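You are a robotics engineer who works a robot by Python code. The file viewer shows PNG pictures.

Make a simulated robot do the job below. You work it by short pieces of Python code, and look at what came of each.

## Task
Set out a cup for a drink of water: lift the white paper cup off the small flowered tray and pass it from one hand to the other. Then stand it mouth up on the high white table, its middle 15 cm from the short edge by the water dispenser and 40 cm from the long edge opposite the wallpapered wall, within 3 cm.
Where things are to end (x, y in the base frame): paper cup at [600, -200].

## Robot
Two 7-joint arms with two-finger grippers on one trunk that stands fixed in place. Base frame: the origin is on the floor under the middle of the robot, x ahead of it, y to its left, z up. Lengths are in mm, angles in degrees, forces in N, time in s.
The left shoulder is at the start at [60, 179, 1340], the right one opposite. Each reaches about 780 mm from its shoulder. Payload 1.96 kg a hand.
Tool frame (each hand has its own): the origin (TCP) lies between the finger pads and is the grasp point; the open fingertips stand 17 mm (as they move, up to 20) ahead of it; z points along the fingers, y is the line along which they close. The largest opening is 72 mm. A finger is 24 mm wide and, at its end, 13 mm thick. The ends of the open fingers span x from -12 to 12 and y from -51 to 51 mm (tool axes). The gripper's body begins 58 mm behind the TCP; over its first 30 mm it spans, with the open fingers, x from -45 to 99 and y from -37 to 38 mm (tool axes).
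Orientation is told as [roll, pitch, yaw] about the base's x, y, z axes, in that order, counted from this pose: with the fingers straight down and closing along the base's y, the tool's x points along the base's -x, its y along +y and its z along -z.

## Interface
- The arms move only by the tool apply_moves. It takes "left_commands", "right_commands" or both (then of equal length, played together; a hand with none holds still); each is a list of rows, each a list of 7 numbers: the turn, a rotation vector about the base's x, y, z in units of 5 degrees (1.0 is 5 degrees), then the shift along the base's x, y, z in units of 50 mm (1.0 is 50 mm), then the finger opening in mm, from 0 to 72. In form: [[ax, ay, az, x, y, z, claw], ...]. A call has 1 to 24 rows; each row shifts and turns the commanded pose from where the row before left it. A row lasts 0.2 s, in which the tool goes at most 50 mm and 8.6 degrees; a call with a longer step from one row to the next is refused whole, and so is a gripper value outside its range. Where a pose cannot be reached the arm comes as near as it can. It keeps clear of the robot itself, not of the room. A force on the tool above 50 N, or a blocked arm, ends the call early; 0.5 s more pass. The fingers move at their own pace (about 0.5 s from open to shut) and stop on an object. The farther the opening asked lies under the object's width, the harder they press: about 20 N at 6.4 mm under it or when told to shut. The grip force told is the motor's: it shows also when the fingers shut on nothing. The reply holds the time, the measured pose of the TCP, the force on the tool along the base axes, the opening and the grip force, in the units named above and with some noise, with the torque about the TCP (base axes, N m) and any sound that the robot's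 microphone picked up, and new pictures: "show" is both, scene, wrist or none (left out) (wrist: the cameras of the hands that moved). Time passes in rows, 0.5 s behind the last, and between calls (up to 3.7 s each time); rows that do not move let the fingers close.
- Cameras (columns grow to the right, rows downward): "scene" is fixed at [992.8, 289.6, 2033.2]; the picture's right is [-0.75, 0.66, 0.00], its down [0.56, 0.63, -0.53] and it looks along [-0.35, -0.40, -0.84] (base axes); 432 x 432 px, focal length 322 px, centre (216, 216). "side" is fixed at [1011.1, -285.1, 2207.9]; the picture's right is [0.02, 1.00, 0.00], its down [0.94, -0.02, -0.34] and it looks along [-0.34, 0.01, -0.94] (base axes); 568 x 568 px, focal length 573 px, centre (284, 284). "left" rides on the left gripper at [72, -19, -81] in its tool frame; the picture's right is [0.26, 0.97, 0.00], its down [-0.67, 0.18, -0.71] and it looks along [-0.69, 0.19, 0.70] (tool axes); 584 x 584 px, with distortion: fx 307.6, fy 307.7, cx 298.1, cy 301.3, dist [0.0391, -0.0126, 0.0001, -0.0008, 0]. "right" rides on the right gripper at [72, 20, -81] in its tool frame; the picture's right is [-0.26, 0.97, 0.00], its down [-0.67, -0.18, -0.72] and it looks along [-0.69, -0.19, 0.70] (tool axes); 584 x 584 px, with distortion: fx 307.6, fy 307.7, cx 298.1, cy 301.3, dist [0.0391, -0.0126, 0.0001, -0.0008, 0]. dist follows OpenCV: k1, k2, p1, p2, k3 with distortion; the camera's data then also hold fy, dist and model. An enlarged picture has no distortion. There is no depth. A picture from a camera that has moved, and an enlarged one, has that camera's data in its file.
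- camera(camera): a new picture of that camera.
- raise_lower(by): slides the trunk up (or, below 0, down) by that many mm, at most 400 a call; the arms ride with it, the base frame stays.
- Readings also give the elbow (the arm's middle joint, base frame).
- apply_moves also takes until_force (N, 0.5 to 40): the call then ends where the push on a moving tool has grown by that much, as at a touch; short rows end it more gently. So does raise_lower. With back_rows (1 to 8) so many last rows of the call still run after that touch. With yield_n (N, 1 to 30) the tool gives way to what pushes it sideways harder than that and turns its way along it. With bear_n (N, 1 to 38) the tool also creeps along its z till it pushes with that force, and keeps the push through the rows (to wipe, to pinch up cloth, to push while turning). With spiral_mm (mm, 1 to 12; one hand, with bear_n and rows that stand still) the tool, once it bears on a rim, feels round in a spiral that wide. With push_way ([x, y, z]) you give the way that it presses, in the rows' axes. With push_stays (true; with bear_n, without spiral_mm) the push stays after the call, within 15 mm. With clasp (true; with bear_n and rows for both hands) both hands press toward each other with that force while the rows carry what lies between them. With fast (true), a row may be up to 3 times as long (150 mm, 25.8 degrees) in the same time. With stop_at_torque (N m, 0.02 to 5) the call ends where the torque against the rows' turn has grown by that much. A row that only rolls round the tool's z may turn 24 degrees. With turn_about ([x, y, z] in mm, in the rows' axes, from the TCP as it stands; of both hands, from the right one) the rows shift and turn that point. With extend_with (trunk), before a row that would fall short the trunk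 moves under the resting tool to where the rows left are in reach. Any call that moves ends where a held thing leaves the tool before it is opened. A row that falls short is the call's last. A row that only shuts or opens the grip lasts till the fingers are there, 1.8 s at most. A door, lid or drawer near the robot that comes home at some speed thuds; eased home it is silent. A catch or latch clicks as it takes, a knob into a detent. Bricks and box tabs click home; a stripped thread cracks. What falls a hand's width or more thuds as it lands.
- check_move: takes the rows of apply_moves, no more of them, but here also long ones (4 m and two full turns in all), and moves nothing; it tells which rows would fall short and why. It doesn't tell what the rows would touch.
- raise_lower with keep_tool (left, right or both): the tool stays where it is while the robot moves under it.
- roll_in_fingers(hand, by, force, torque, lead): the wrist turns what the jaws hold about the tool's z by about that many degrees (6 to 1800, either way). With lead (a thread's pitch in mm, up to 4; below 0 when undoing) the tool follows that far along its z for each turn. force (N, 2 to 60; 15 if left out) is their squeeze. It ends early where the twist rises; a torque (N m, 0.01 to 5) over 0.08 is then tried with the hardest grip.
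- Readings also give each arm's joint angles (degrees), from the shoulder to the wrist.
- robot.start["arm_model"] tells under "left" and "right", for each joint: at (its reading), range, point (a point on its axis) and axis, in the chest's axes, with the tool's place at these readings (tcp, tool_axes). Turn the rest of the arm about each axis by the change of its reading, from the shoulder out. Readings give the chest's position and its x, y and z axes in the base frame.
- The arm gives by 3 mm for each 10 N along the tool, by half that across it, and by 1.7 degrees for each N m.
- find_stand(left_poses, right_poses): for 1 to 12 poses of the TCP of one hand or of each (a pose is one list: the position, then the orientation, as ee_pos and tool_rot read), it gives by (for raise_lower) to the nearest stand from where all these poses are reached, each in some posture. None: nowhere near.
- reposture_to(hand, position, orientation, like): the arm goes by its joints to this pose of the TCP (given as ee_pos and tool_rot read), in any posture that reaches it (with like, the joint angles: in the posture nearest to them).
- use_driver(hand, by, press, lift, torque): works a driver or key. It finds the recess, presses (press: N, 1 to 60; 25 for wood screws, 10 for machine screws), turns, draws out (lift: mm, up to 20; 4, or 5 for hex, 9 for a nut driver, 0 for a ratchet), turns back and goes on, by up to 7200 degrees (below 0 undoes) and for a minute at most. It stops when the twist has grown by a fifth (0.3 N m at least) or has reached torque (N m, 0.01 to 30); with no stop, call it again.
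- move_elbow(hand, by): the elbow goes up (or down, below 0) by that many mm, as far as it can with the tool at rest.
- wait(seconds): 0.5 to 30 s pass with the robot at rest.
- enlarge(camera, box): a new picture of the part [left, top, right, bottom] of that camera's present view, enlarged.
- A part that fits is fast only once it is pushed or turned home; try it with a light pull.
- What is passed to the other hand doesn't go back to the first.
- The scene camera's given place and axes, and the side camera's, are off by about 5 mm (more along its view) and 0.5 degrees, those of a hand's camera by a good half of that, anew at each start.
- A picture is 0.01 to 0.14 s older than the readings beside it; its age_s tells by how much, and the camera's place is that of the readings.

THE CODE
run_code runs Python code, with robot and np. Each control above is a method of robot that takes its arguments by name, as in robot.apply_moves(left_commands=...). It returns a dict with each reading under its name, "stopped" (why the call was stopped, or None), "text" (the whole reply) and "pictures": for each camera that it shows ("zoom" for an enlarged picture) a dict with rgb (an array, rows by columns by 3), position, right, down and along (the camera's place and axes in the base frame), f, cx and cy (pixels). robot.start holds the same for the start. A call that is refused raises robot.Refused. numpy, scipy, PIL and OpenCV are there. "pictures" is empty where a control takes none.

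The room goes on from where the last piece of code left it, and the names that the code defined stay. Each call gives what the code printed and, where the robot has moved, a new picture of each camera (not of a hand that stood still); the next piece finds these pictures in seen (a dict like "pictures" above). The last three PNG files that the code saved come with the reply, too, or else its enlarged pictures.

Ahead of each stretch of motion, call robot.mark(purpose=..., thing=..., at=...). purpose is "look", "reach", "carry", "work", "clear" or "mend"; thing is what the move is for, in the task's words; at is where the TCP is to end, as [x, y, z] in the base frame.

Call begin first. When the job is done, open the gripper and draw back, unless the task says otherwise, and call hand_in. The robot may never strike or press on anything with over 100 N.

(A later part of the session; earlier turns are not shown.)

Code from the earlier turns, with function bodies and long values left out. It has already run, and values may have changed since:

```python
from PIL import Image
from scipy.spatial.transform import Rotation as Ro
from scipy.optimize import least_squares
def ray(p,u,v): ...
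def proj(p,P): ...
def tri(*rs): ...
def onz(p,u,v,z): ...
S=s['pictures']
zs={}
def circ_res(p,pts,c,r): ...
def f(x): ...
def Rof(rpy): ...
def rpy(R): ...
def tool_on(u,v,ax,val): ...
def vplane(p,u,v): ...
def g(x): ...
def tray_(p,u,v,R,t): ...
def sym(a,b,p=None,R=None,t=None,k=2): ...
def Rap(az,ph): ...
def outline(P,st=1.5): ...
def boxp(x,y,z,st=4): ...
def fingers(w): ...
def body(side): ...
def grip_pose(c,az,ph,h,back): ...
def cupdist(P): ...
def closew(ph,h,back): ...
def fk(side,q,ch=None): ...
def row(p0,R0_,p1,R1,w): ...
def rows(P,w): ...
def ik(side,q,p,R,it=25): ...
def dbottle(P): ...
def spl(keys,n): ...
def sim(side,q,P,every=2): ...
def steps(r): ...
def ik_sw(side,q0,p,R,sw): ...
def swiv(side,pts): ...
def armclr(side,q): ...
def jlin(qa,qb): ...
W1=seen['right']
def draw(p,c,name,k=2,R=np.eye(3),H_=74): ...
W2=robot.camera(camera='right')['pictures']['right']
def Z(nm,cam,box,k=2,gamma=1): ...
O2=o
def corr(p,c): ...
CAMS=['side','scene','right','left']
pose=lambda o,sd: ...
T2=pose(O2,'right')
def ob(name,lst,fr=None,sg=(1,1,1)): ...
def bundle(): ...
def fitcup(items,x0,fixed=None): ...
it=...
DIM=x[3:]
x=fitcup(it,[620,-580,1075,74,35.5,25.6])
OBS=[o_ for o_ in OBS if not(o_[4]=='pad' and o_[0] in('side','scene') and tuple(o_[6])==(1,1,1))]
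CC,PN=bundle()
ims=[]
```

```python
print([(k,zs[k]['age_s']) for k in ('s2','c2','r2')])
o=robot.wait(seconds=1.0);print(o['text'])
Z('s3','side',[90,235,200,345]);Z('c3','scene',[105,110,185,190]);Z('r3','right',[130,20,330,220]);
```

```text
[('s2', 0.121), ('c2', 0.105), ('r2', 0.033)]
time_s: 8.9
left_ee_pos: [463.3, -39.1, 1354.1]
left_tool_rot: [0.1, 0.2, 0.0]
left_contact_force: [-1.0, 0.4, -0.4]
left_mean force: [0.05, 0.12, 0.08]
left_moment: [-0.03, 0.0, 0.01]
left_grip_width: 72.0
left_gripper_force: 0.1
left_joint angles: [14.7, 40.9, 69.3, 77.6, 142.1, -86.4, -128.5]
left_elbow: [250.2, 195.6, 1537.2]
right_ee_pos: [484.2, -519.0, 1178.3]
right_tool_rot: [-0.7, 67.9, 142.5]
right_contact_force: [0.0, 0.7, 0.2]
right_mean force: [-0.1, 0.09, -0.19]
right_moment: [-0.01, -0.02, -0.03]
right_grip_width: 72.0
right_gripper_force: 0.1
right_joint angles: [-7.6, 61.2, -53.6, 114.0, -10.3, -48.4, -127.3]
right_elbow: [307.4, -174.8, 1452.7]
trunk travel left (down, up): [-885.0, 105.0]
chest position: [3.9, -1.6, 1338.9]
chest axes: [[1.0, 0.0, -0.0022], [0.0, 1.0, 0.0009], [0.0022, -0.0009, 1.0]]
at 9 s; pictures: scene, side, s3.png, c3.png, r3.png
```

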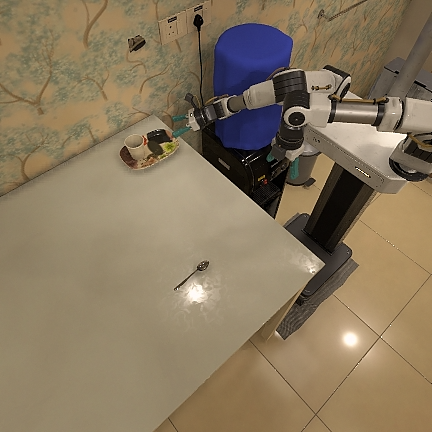

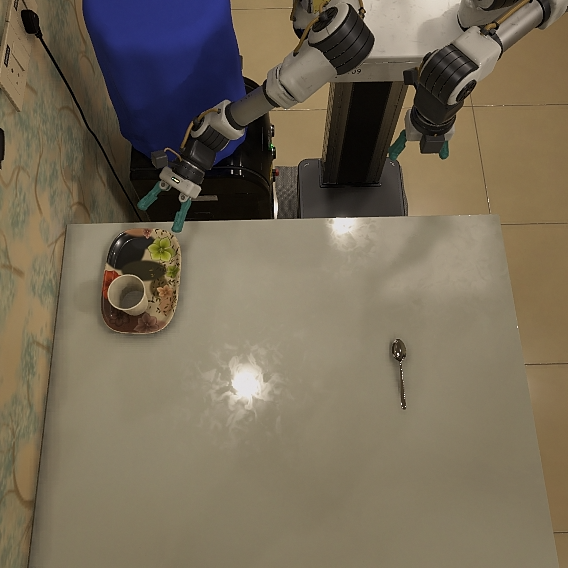

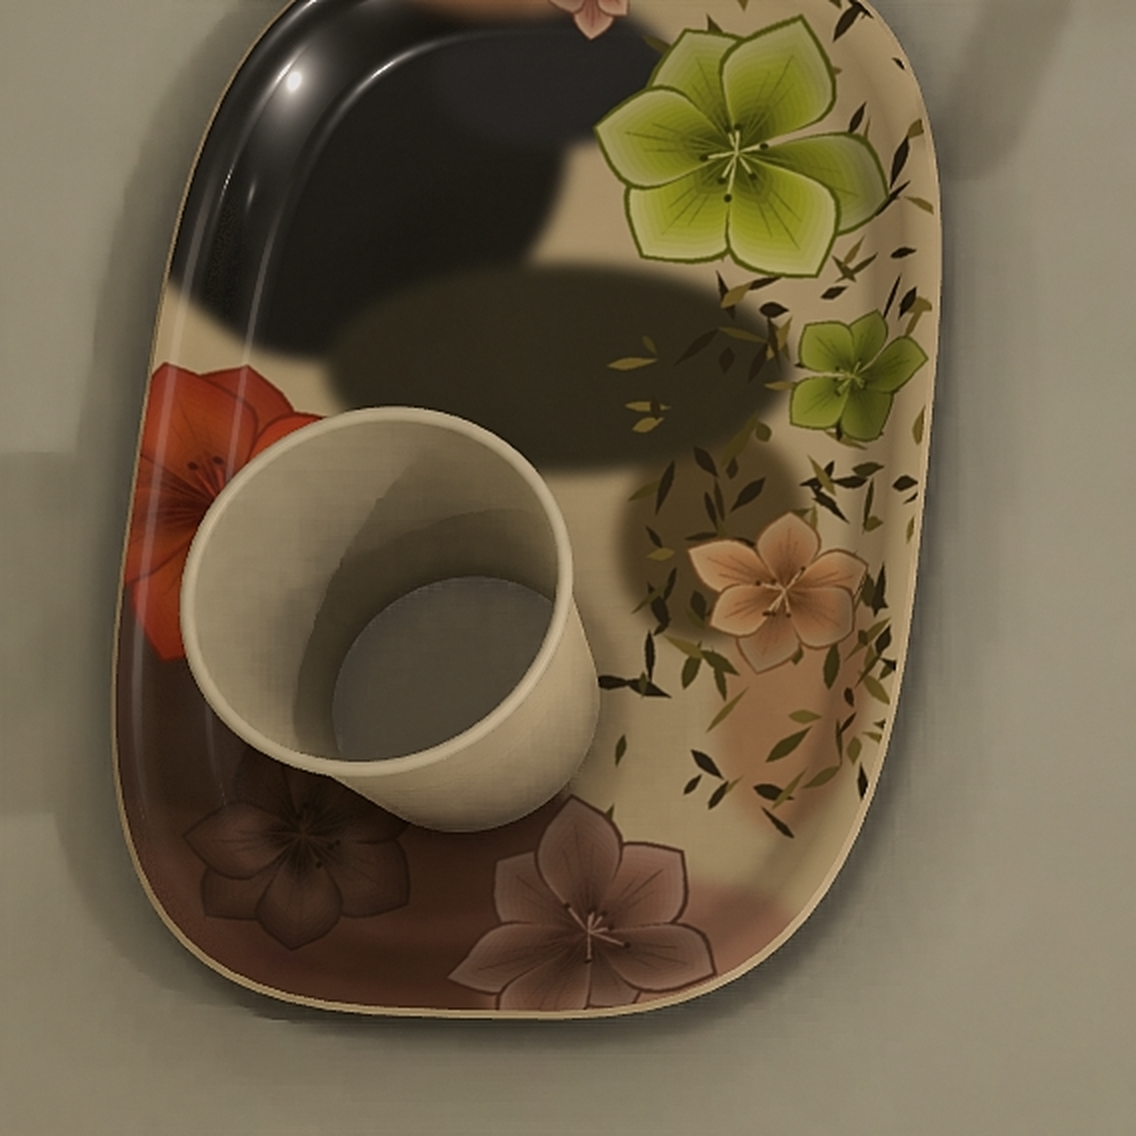

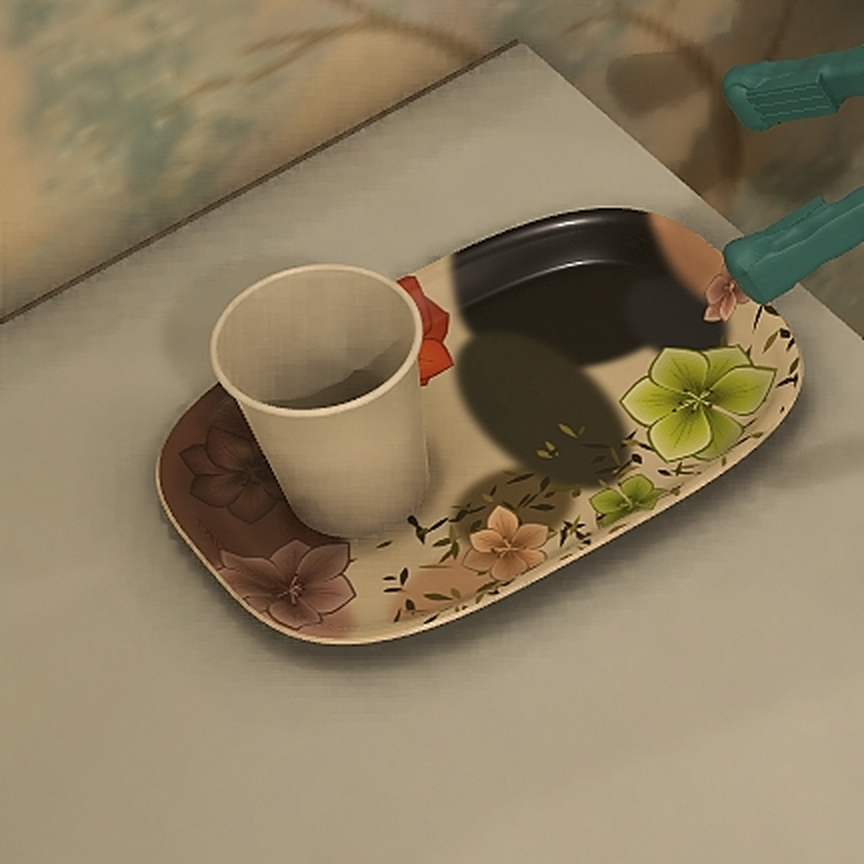

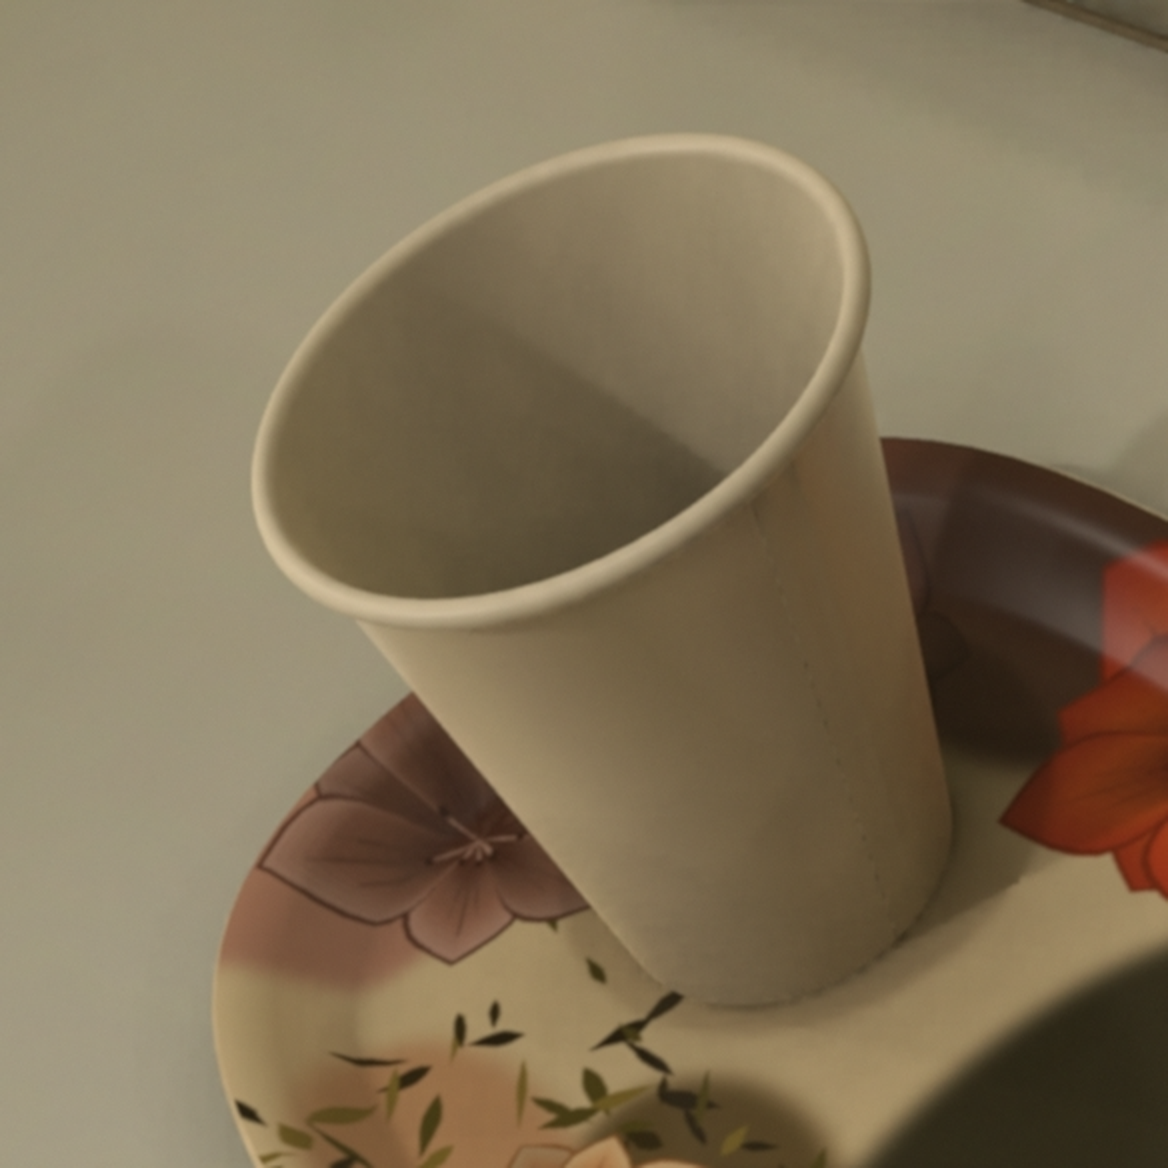

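```python
it=[('side',zs['s3'],[(395,405),(280,436),(208,513),(181,603),(215,703),(360,777),(480,738),(550,660),(573,575),(541,474),(470,421)],[(405,820),(462,832),(528,812),(578,765),(599,710)]),
('scene',zs['c3'],[(327,263),(252,286),(210,347),(235,396),(307,417),(387,388),(425,329),(397,281)],[(315,531),(348,539),(403,524),(426,497)]),
('right',zs['r3'],[(690,133),(540,162),(405,235),(297,350),(251,480),(292,578),(455,629),(620,577),(765,482),(845,378),(871,280),(820,171)],[(685,995),(745,1006),(820,992),(900,943),(942,885)])]
for i in it: fitcup([i],[638,-585,1075],[74,35.5,25.6])
x=fitcup(it,[638,-585,1075,74,35.5,25.6]);CUP=x[:3];DIM=x[3:]
CH=np.array(o['chest position']);CA=np.array(o['chest axes']).T
AZ=-32
gp,gR=grip_pose(CUP,AZ,16,55,11);pre2=gp-48*Rap(AZ,8)[:,2];print(gp,pre2)
cur=pose(o,'right')
def lin(a,b,n,ease=True):
    rv=Ro.from_matrix(b[1]@a[1].T).as_rotvec();ks=np.linspace(0,1,n+1)
    if ease: ks=0.35*ks+0.65*(3*ks**2-2*ks**3)
    return [(a[0]+(b[0]-a[0])*k,Ro.from_rotvec(rv*k).as_matrix()@a[1]) for k in ks]
P3=lin(cur,(pre2,gR),6)
q=sim('right',o['right_joint angles'],P3,3);q=sim('right',q,lin((pre2,gR),(gp,gR),2),2)
print(robot.check_move(right_commands=rows(P3+[(gp,gR),(gp+[0,0,60],gR)],72))['text'])
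```

```text
[ 636.5 -585.8 1073.3] res 0.56
[ 638.2 -582.3 1078. ] res 0.99
[ 637.2 -584.9 1074.8] res 0.59
[ 637.  -585.1 1074.5   74.6   35.4   25.4] res 0.92
[ 627.70854179 -579.30056724 1129.48332713] [ 587.39838417 -554.11198518 1136.16363598]
0 [ 484. -519. 1178.] [  -7.   61.  -53.  113.  -11.  -48. -127.] err 0.0 elb [ 310. -175. 1450.] arm-bottle 64 hand-bottle 63 ymin -569 zmin 1158
3 [ 536. -537. 1157.] [  -2.   70.  -51.   98.   -6.  -46. -127.] err 0.0 elb [ 324. -195. 1411.] arm-bottle 99 hand-bottle 96 ymin -587 zmin 1134
6 [ 587. -554. 1136.] [   4.   79.  -49.   81.   -2.  -42. -129.] err 0.0 elb [ 329. -222. 1367.] arm-bottle 122 hand-bottle 136 ymin -604 zmin 1109
0 [ 587. -554. 1136.] [   4.   79.  -49.   81.   -2.  -42. -129.] err 0.0 elb [ 329. -222. 1367.] arm-bottle 122 hand-bottle 136 ymin -604 zmin 1109
2 [ 628. -579. 1129.] [  11.   85.  -48.   61.   -4.  -32. -127.] err 0.0 elb [ 322. -257. 1338.] arm-bottle 108 hand-bottle 173 ymin -630 zmin 1102
every row is in reach
at 9 s; pictures: scene, side
```

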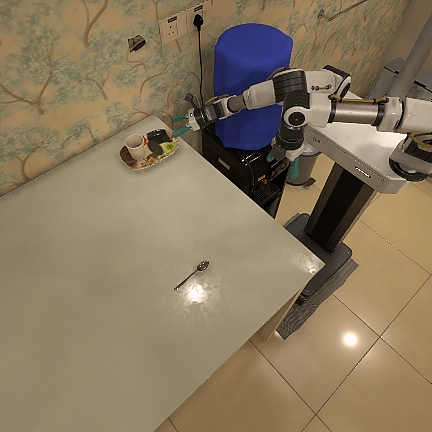

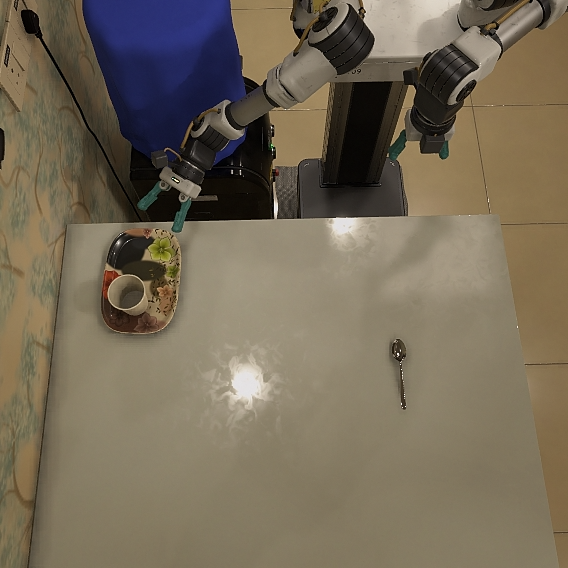

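```python
robot.mark(purpose='reach',thing='white paper cup',at=[float(x) for x in gp.round()])
o=robot.apply_moves(right_commands=rows(P3,72),show='wrist')
def rep(o,sd): print(o['time_s'],o['stopped'],*[f"{k}: {o.get(sd+'_'+k)}" for k in ('ee_pos','tool_rot','contact_force','mean force','grip_width','gripper_force','joint angles','elbow')],sep='\n  ');print([l for l in o['text'].split('\n') if not l.startswith(('left_','right_','chest','time','trunk'))])
rep(o,'right');print(pre2,rpy(gR))
Z('r4','right',[100,20,500,420]);draw(corr(zs['r4'],CC['right']),CUP,'r4.png',H_=74.6)
```

```text
10.5
  None
  ee_pos: [586.1, -552.9, 1134.4]
  tool_rot: [1.5, 73.7, 149.1]
  contact_force: [-0.1, -0.6, 0.0]
  mean force: None
  grip_width: 72.0
  gripper_force: 0.1
  joint angles: [2.4, 79.5, -49.9, 81.8, -1.3, -41.9, -128.3]
  elbow: [328.2, -216.2, 1367.4]
["right joints allow a turn about the tool's z of: [360.0, -90.0]"]
[ 587.39838417 -554.11198518 1136.16363598] [  0.  74. 148.]
at 11 s; pictures: scene, right, side, r4.png
```

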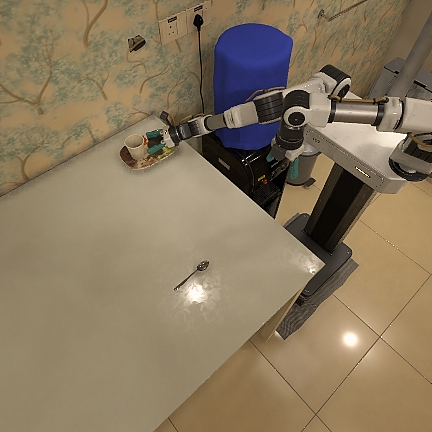

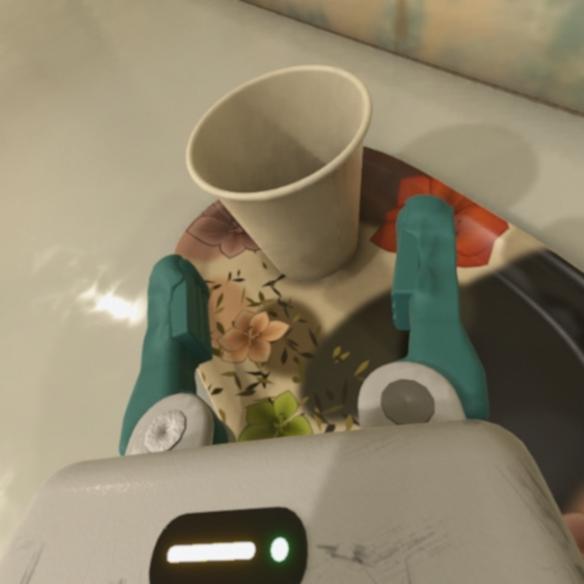

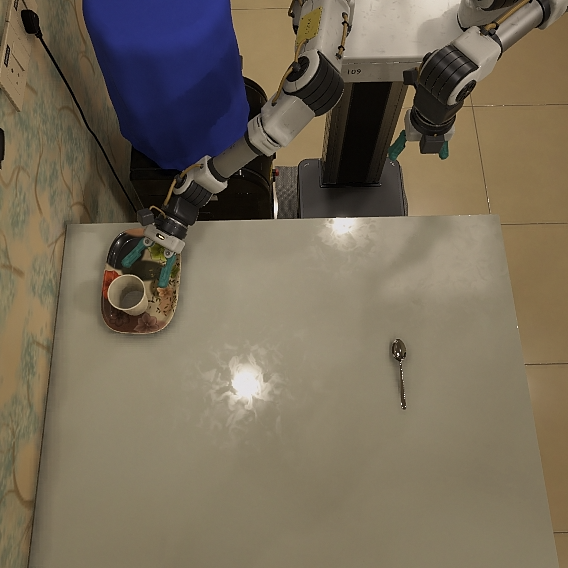

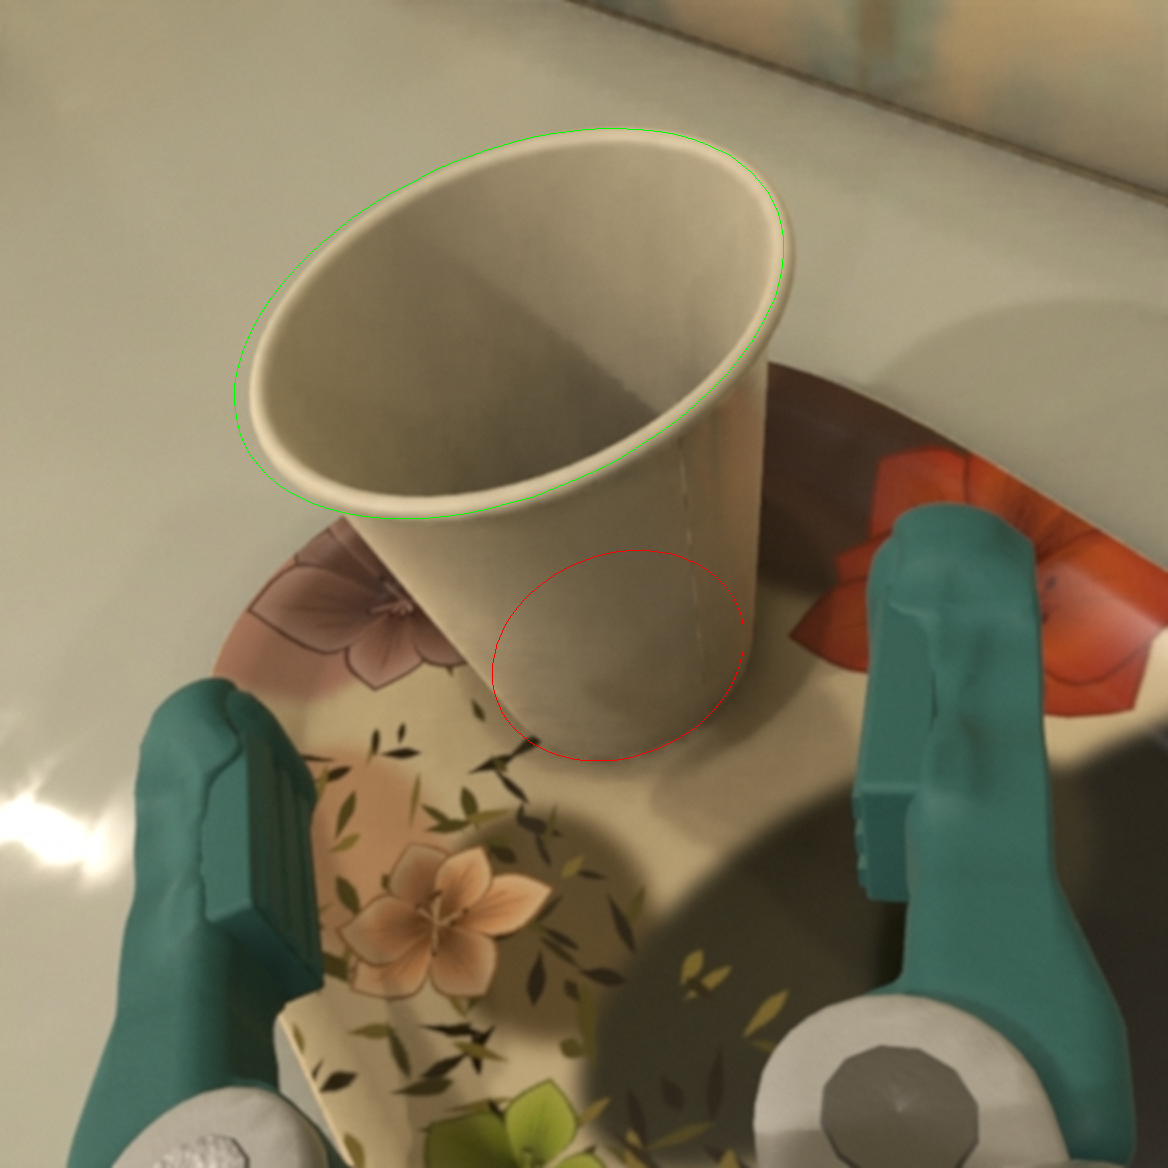

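```python
x=fitcup([('right',zs['r4'],[(610,128),(450,165),(330,240),(265,325),(249,390),(290,475),(430,521),(600,478),(720,396),(780,310),(796,250),(750,165)],[(545,745),(610,762),(690,738),(740,690)])],CUP,DIM)
CUP=np.array([x[0],x[1],1074.6])
gp,gR=grip_pose(CUP,AZ,16,55,11);print(gp)
cur=pose(o,'right')
o=robot.apply_moves(right_commands=rows(lin(cur,(gp,gR),5),72),show='wrist');rep(o,'right')
Z('r5','right',[70,80,530,540]);draw(corr(zs['r5'],CC['right']),CUP,'r5.png',H_=74.6);Z('s5','side',[90,245,180,335],gamma=.8);Z('c5','scene',[110,115,175,180],gamma=.8);
```

```text
[ 636.3 -586.6 1073.5] res 0.66
[ 627.01474047 -580.78468232 1129.6       ]
12.2
  None
  ee_pos: [628.1, -579.4, 1129.8]
  tool_rot: [0.0, 74.1, 148.1]
  contact_force: [0.1, 0.1, -0.2]
  mean force: None
  grip_width: 72.0
  gripper_force: 0.0
  joint angles: [10.5, 85.6, -49.6, 62.2, -3.0, -33.2, -126.1]
  elbow: [321.9, -250.7, 1337.6]
["right joints allow a turn about the tool's z of: [360.0, -100.0]"]
at 12 s; pictures: scene, right, side, r5.png, s5.png, c5.png
```

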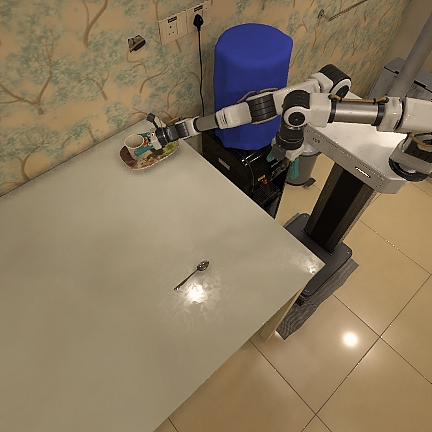

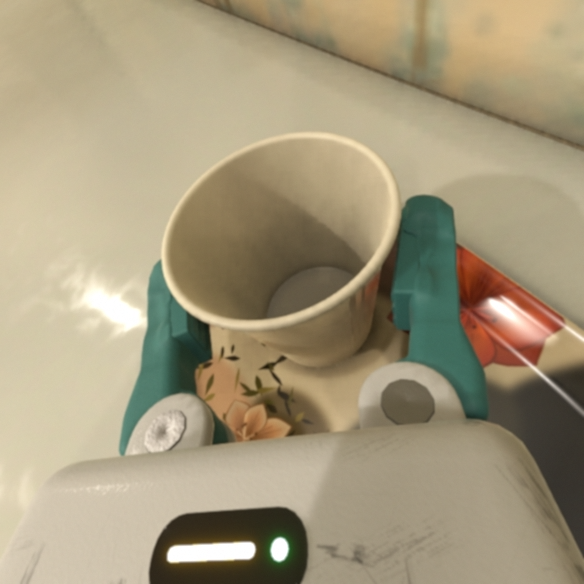

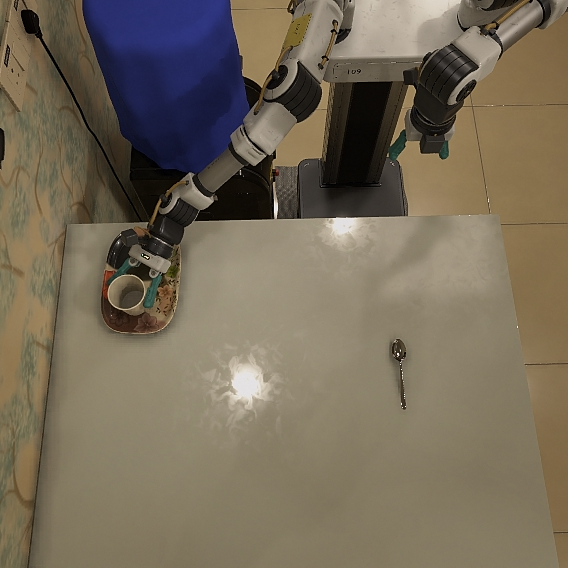

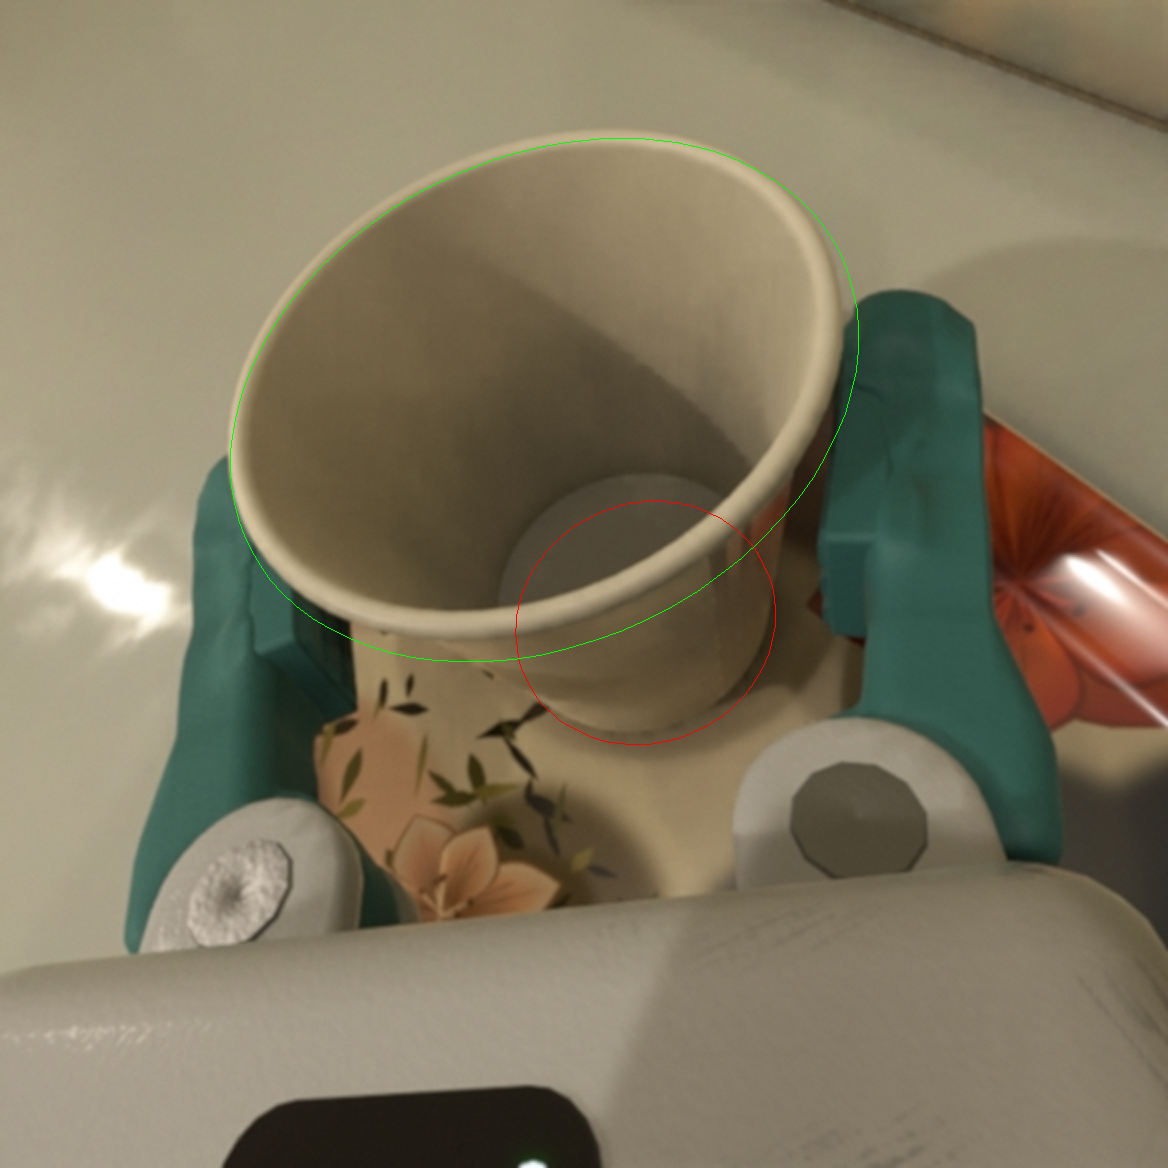

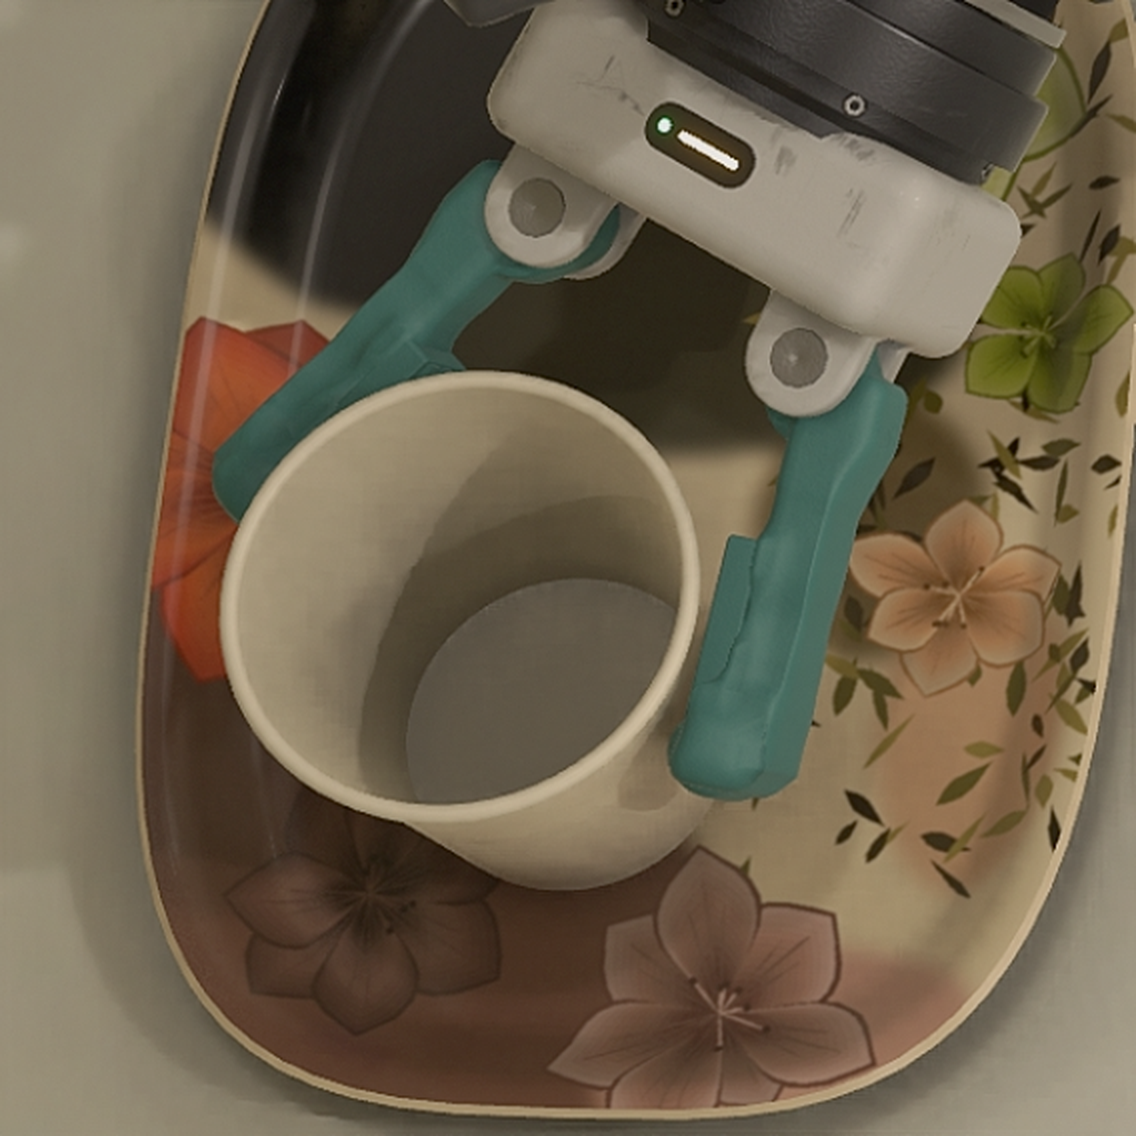

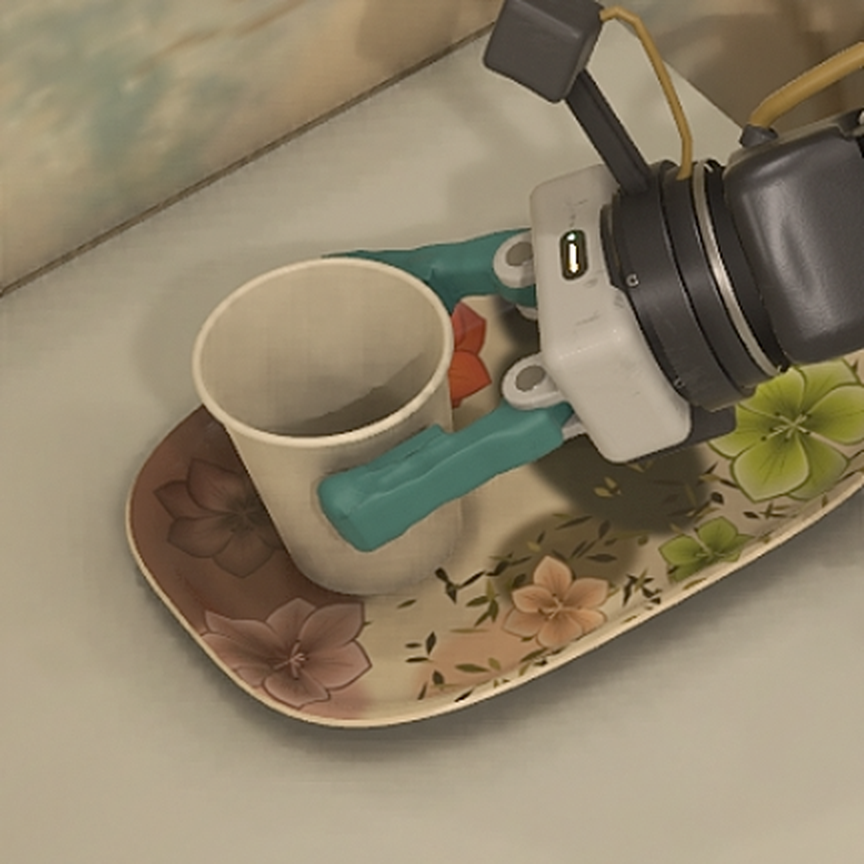

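```python
x=fitcup([('right',zs['r5'],[(605,129),(450,163),(320,250),(250,350),(227,440),(275,560),(460,641),(620,602),(750,510),(820,400),(841,305),(790,185)],[(560,713),(630,732),(700,716),(755,668)])],CUP,DIM)
cur=pose(o,'right');rel=Rap(AZ,0).T@(x-cur[0]);print('cup base rel (up,right,fwd)',rel.round(1))
d=Rap(AZ,0)@np.array([0,rel[1],max(0,rel[2]-11)]);print(d)
if np.linalg.norm(d)<5:
    o=robot.apply_moves(right_commands=[[0,0,0,*(d/50).tolist(),68],[0,0,0,0,0,0,61],[0,0,0,0,0,0,61]],show='wrist');rep(o,'right')
    Z('r6','right',[70,80,530,540]);Z('s6','side',[90,245,180,335],gamma=.8);Z('c6','scene',[110,115,175,180],gamma=.8);
```

```text
[ 638.8 -587.2 1074.2] res 1.05
cup base rel (up,right,fwd) [-55.6   1.   13.3]
[ 1.40700578 -2.00212954  0.        ]
13.1
  None
  ee_pos: [629.5, -582.1, 1130.6]
  tool_rot: [-0.1, 74.2, 148.1]
  contact_force: [0.2, -0.3, 0.8]
  mean force: [0.05, -0.12, -0.47]
  grip_width: 61.9
  gripper_force: 3.6
  joint angles: [11.1, 85.8, -49.5, 61.0, -3.6, -32.5, -125.8]
  elbow: [321.7, -260.1, 1336.9]
["right joints allow a turn about the tool's z of: [360.0, -100.0]"]
at 13 s; pictures: scene, right, side, r6.png, s6.png, c6.png
```

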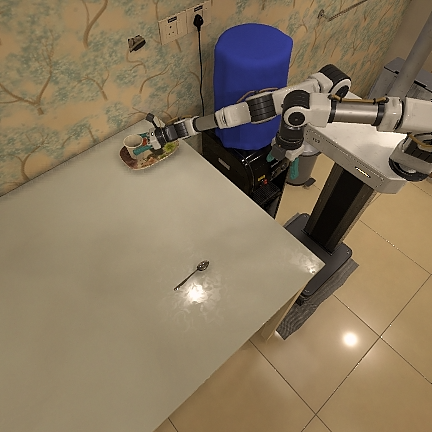

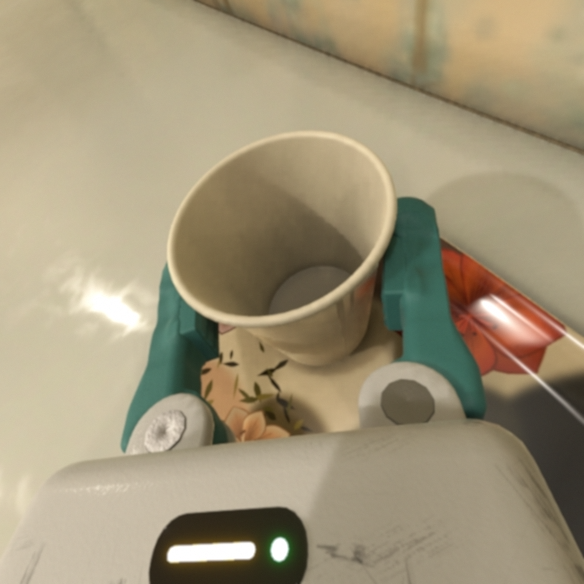

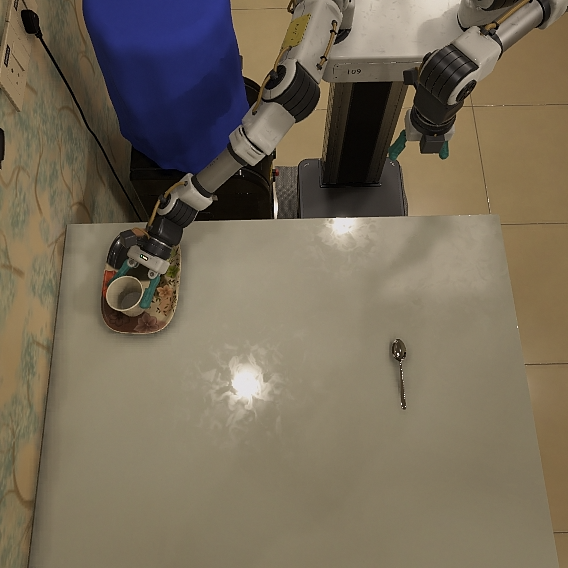

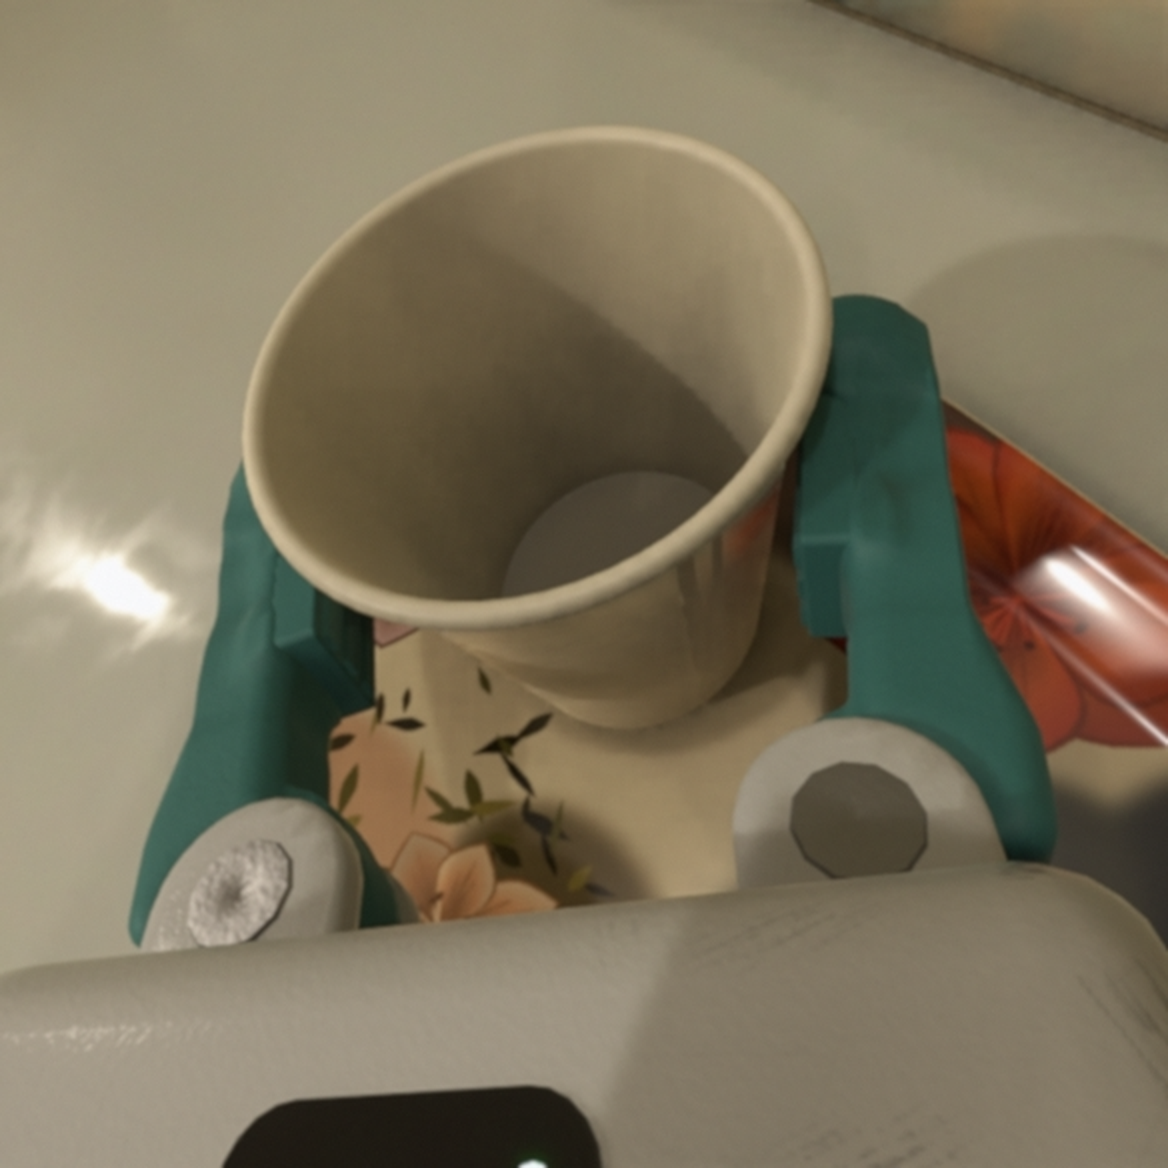

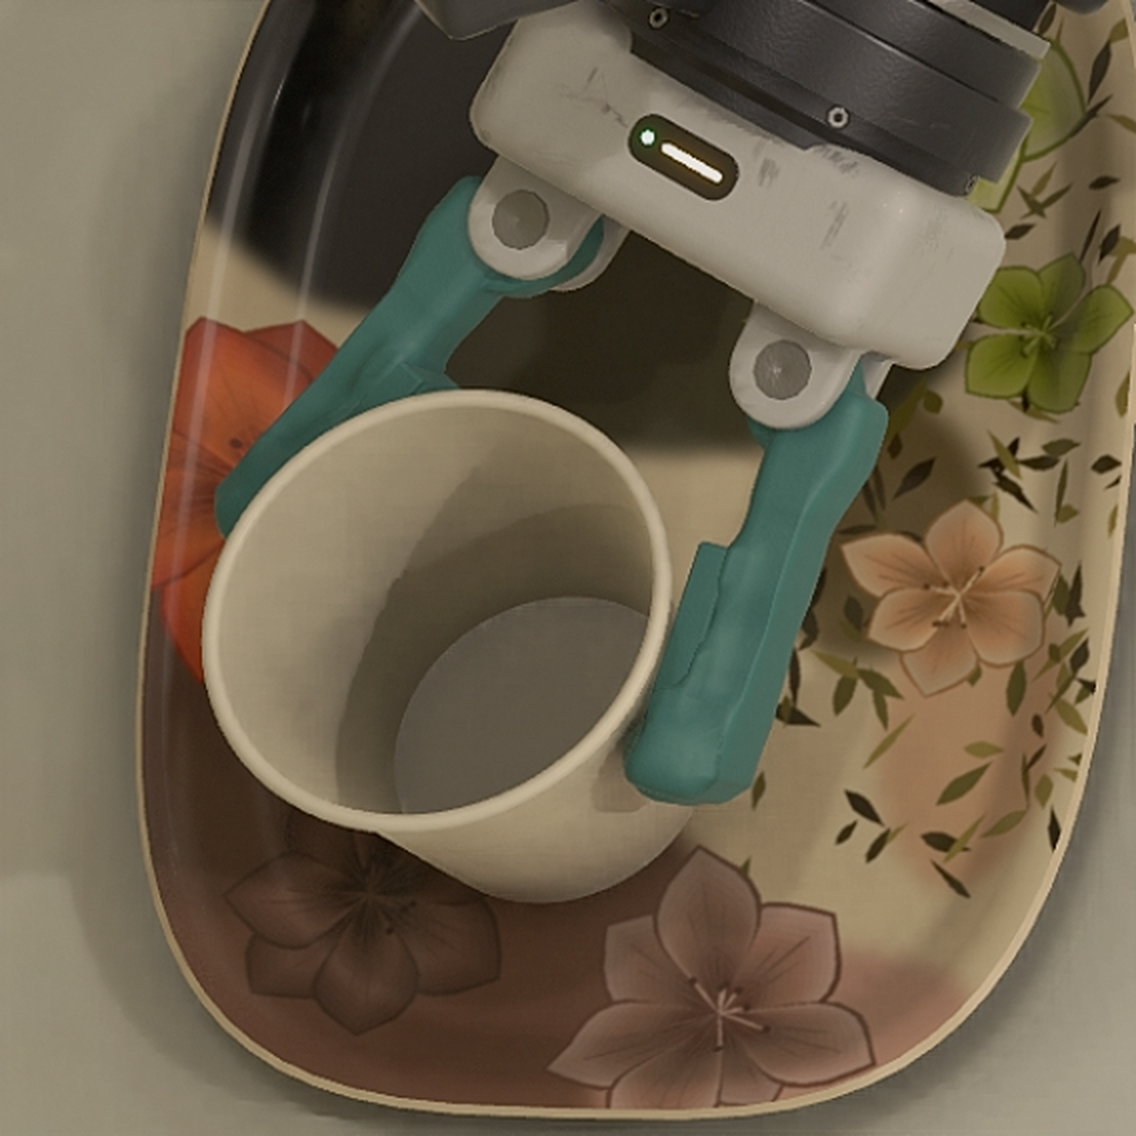

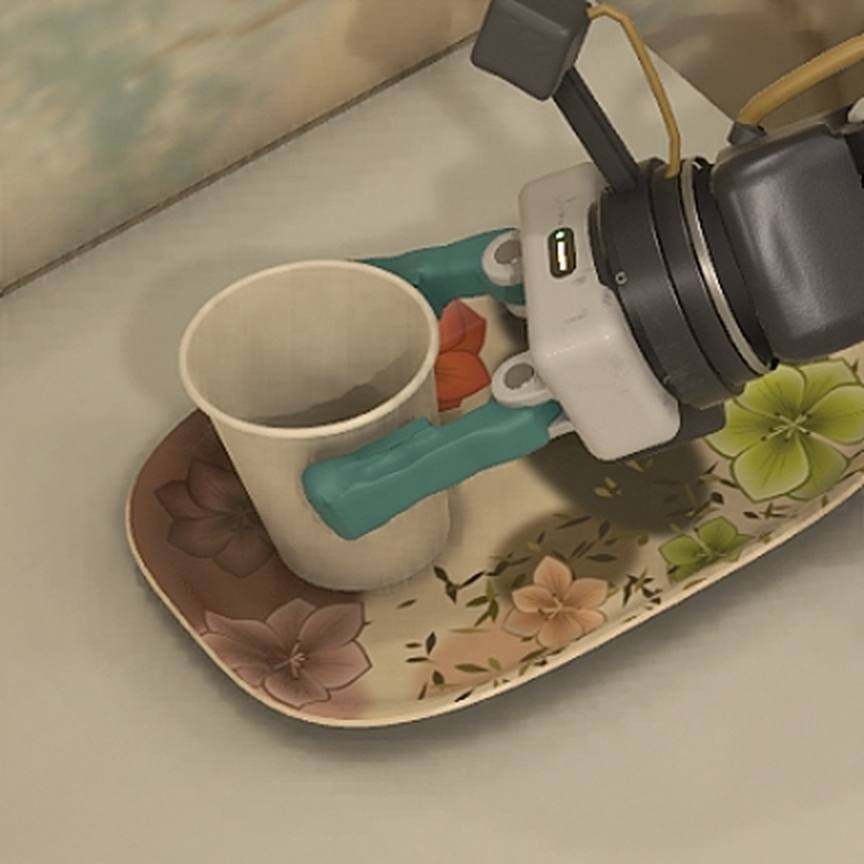

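```python
cur=pose(o,'right')
robot.mark(purpose='carry',thing='white paper cup',at=[float(x) for x in (cur[0]+[0,0,35]).round()])
o=robot.apply_moves(right_commands=rows(lin(cur,(cur[0]+[0,0,35],cur[1]),4),61),show='wrist');rep(o,'right')
Z('r7','right',[70,80,530,540]);Z('s7','side',[85,240,175,330],gamma=.8);Z('c7','scene',[107,107,172,172],gamma=.8);O7=o
```

```text
14.3
  None
  ee_pos: [630.6, -582.6, 1165.4]
  tool_rot: [-0.1, 74.1, 148.1]
  contact_force: [0.6, 0.7, 0.1]
  mean force: None
  grip_width: 60.6
  gripper_force: 0.9
  joint angles: [9.8, 80.3, -49.8, 65.1, -9.3, -32.3, -122.6]
  elbow: [321.9, -251.3, 1361.0]
["right joints allow a turn about the tool's z of: [360.0, -110.0]"]
at 14 s; pictures: scene, right, side, r7.png, s7.png, c7.png
```

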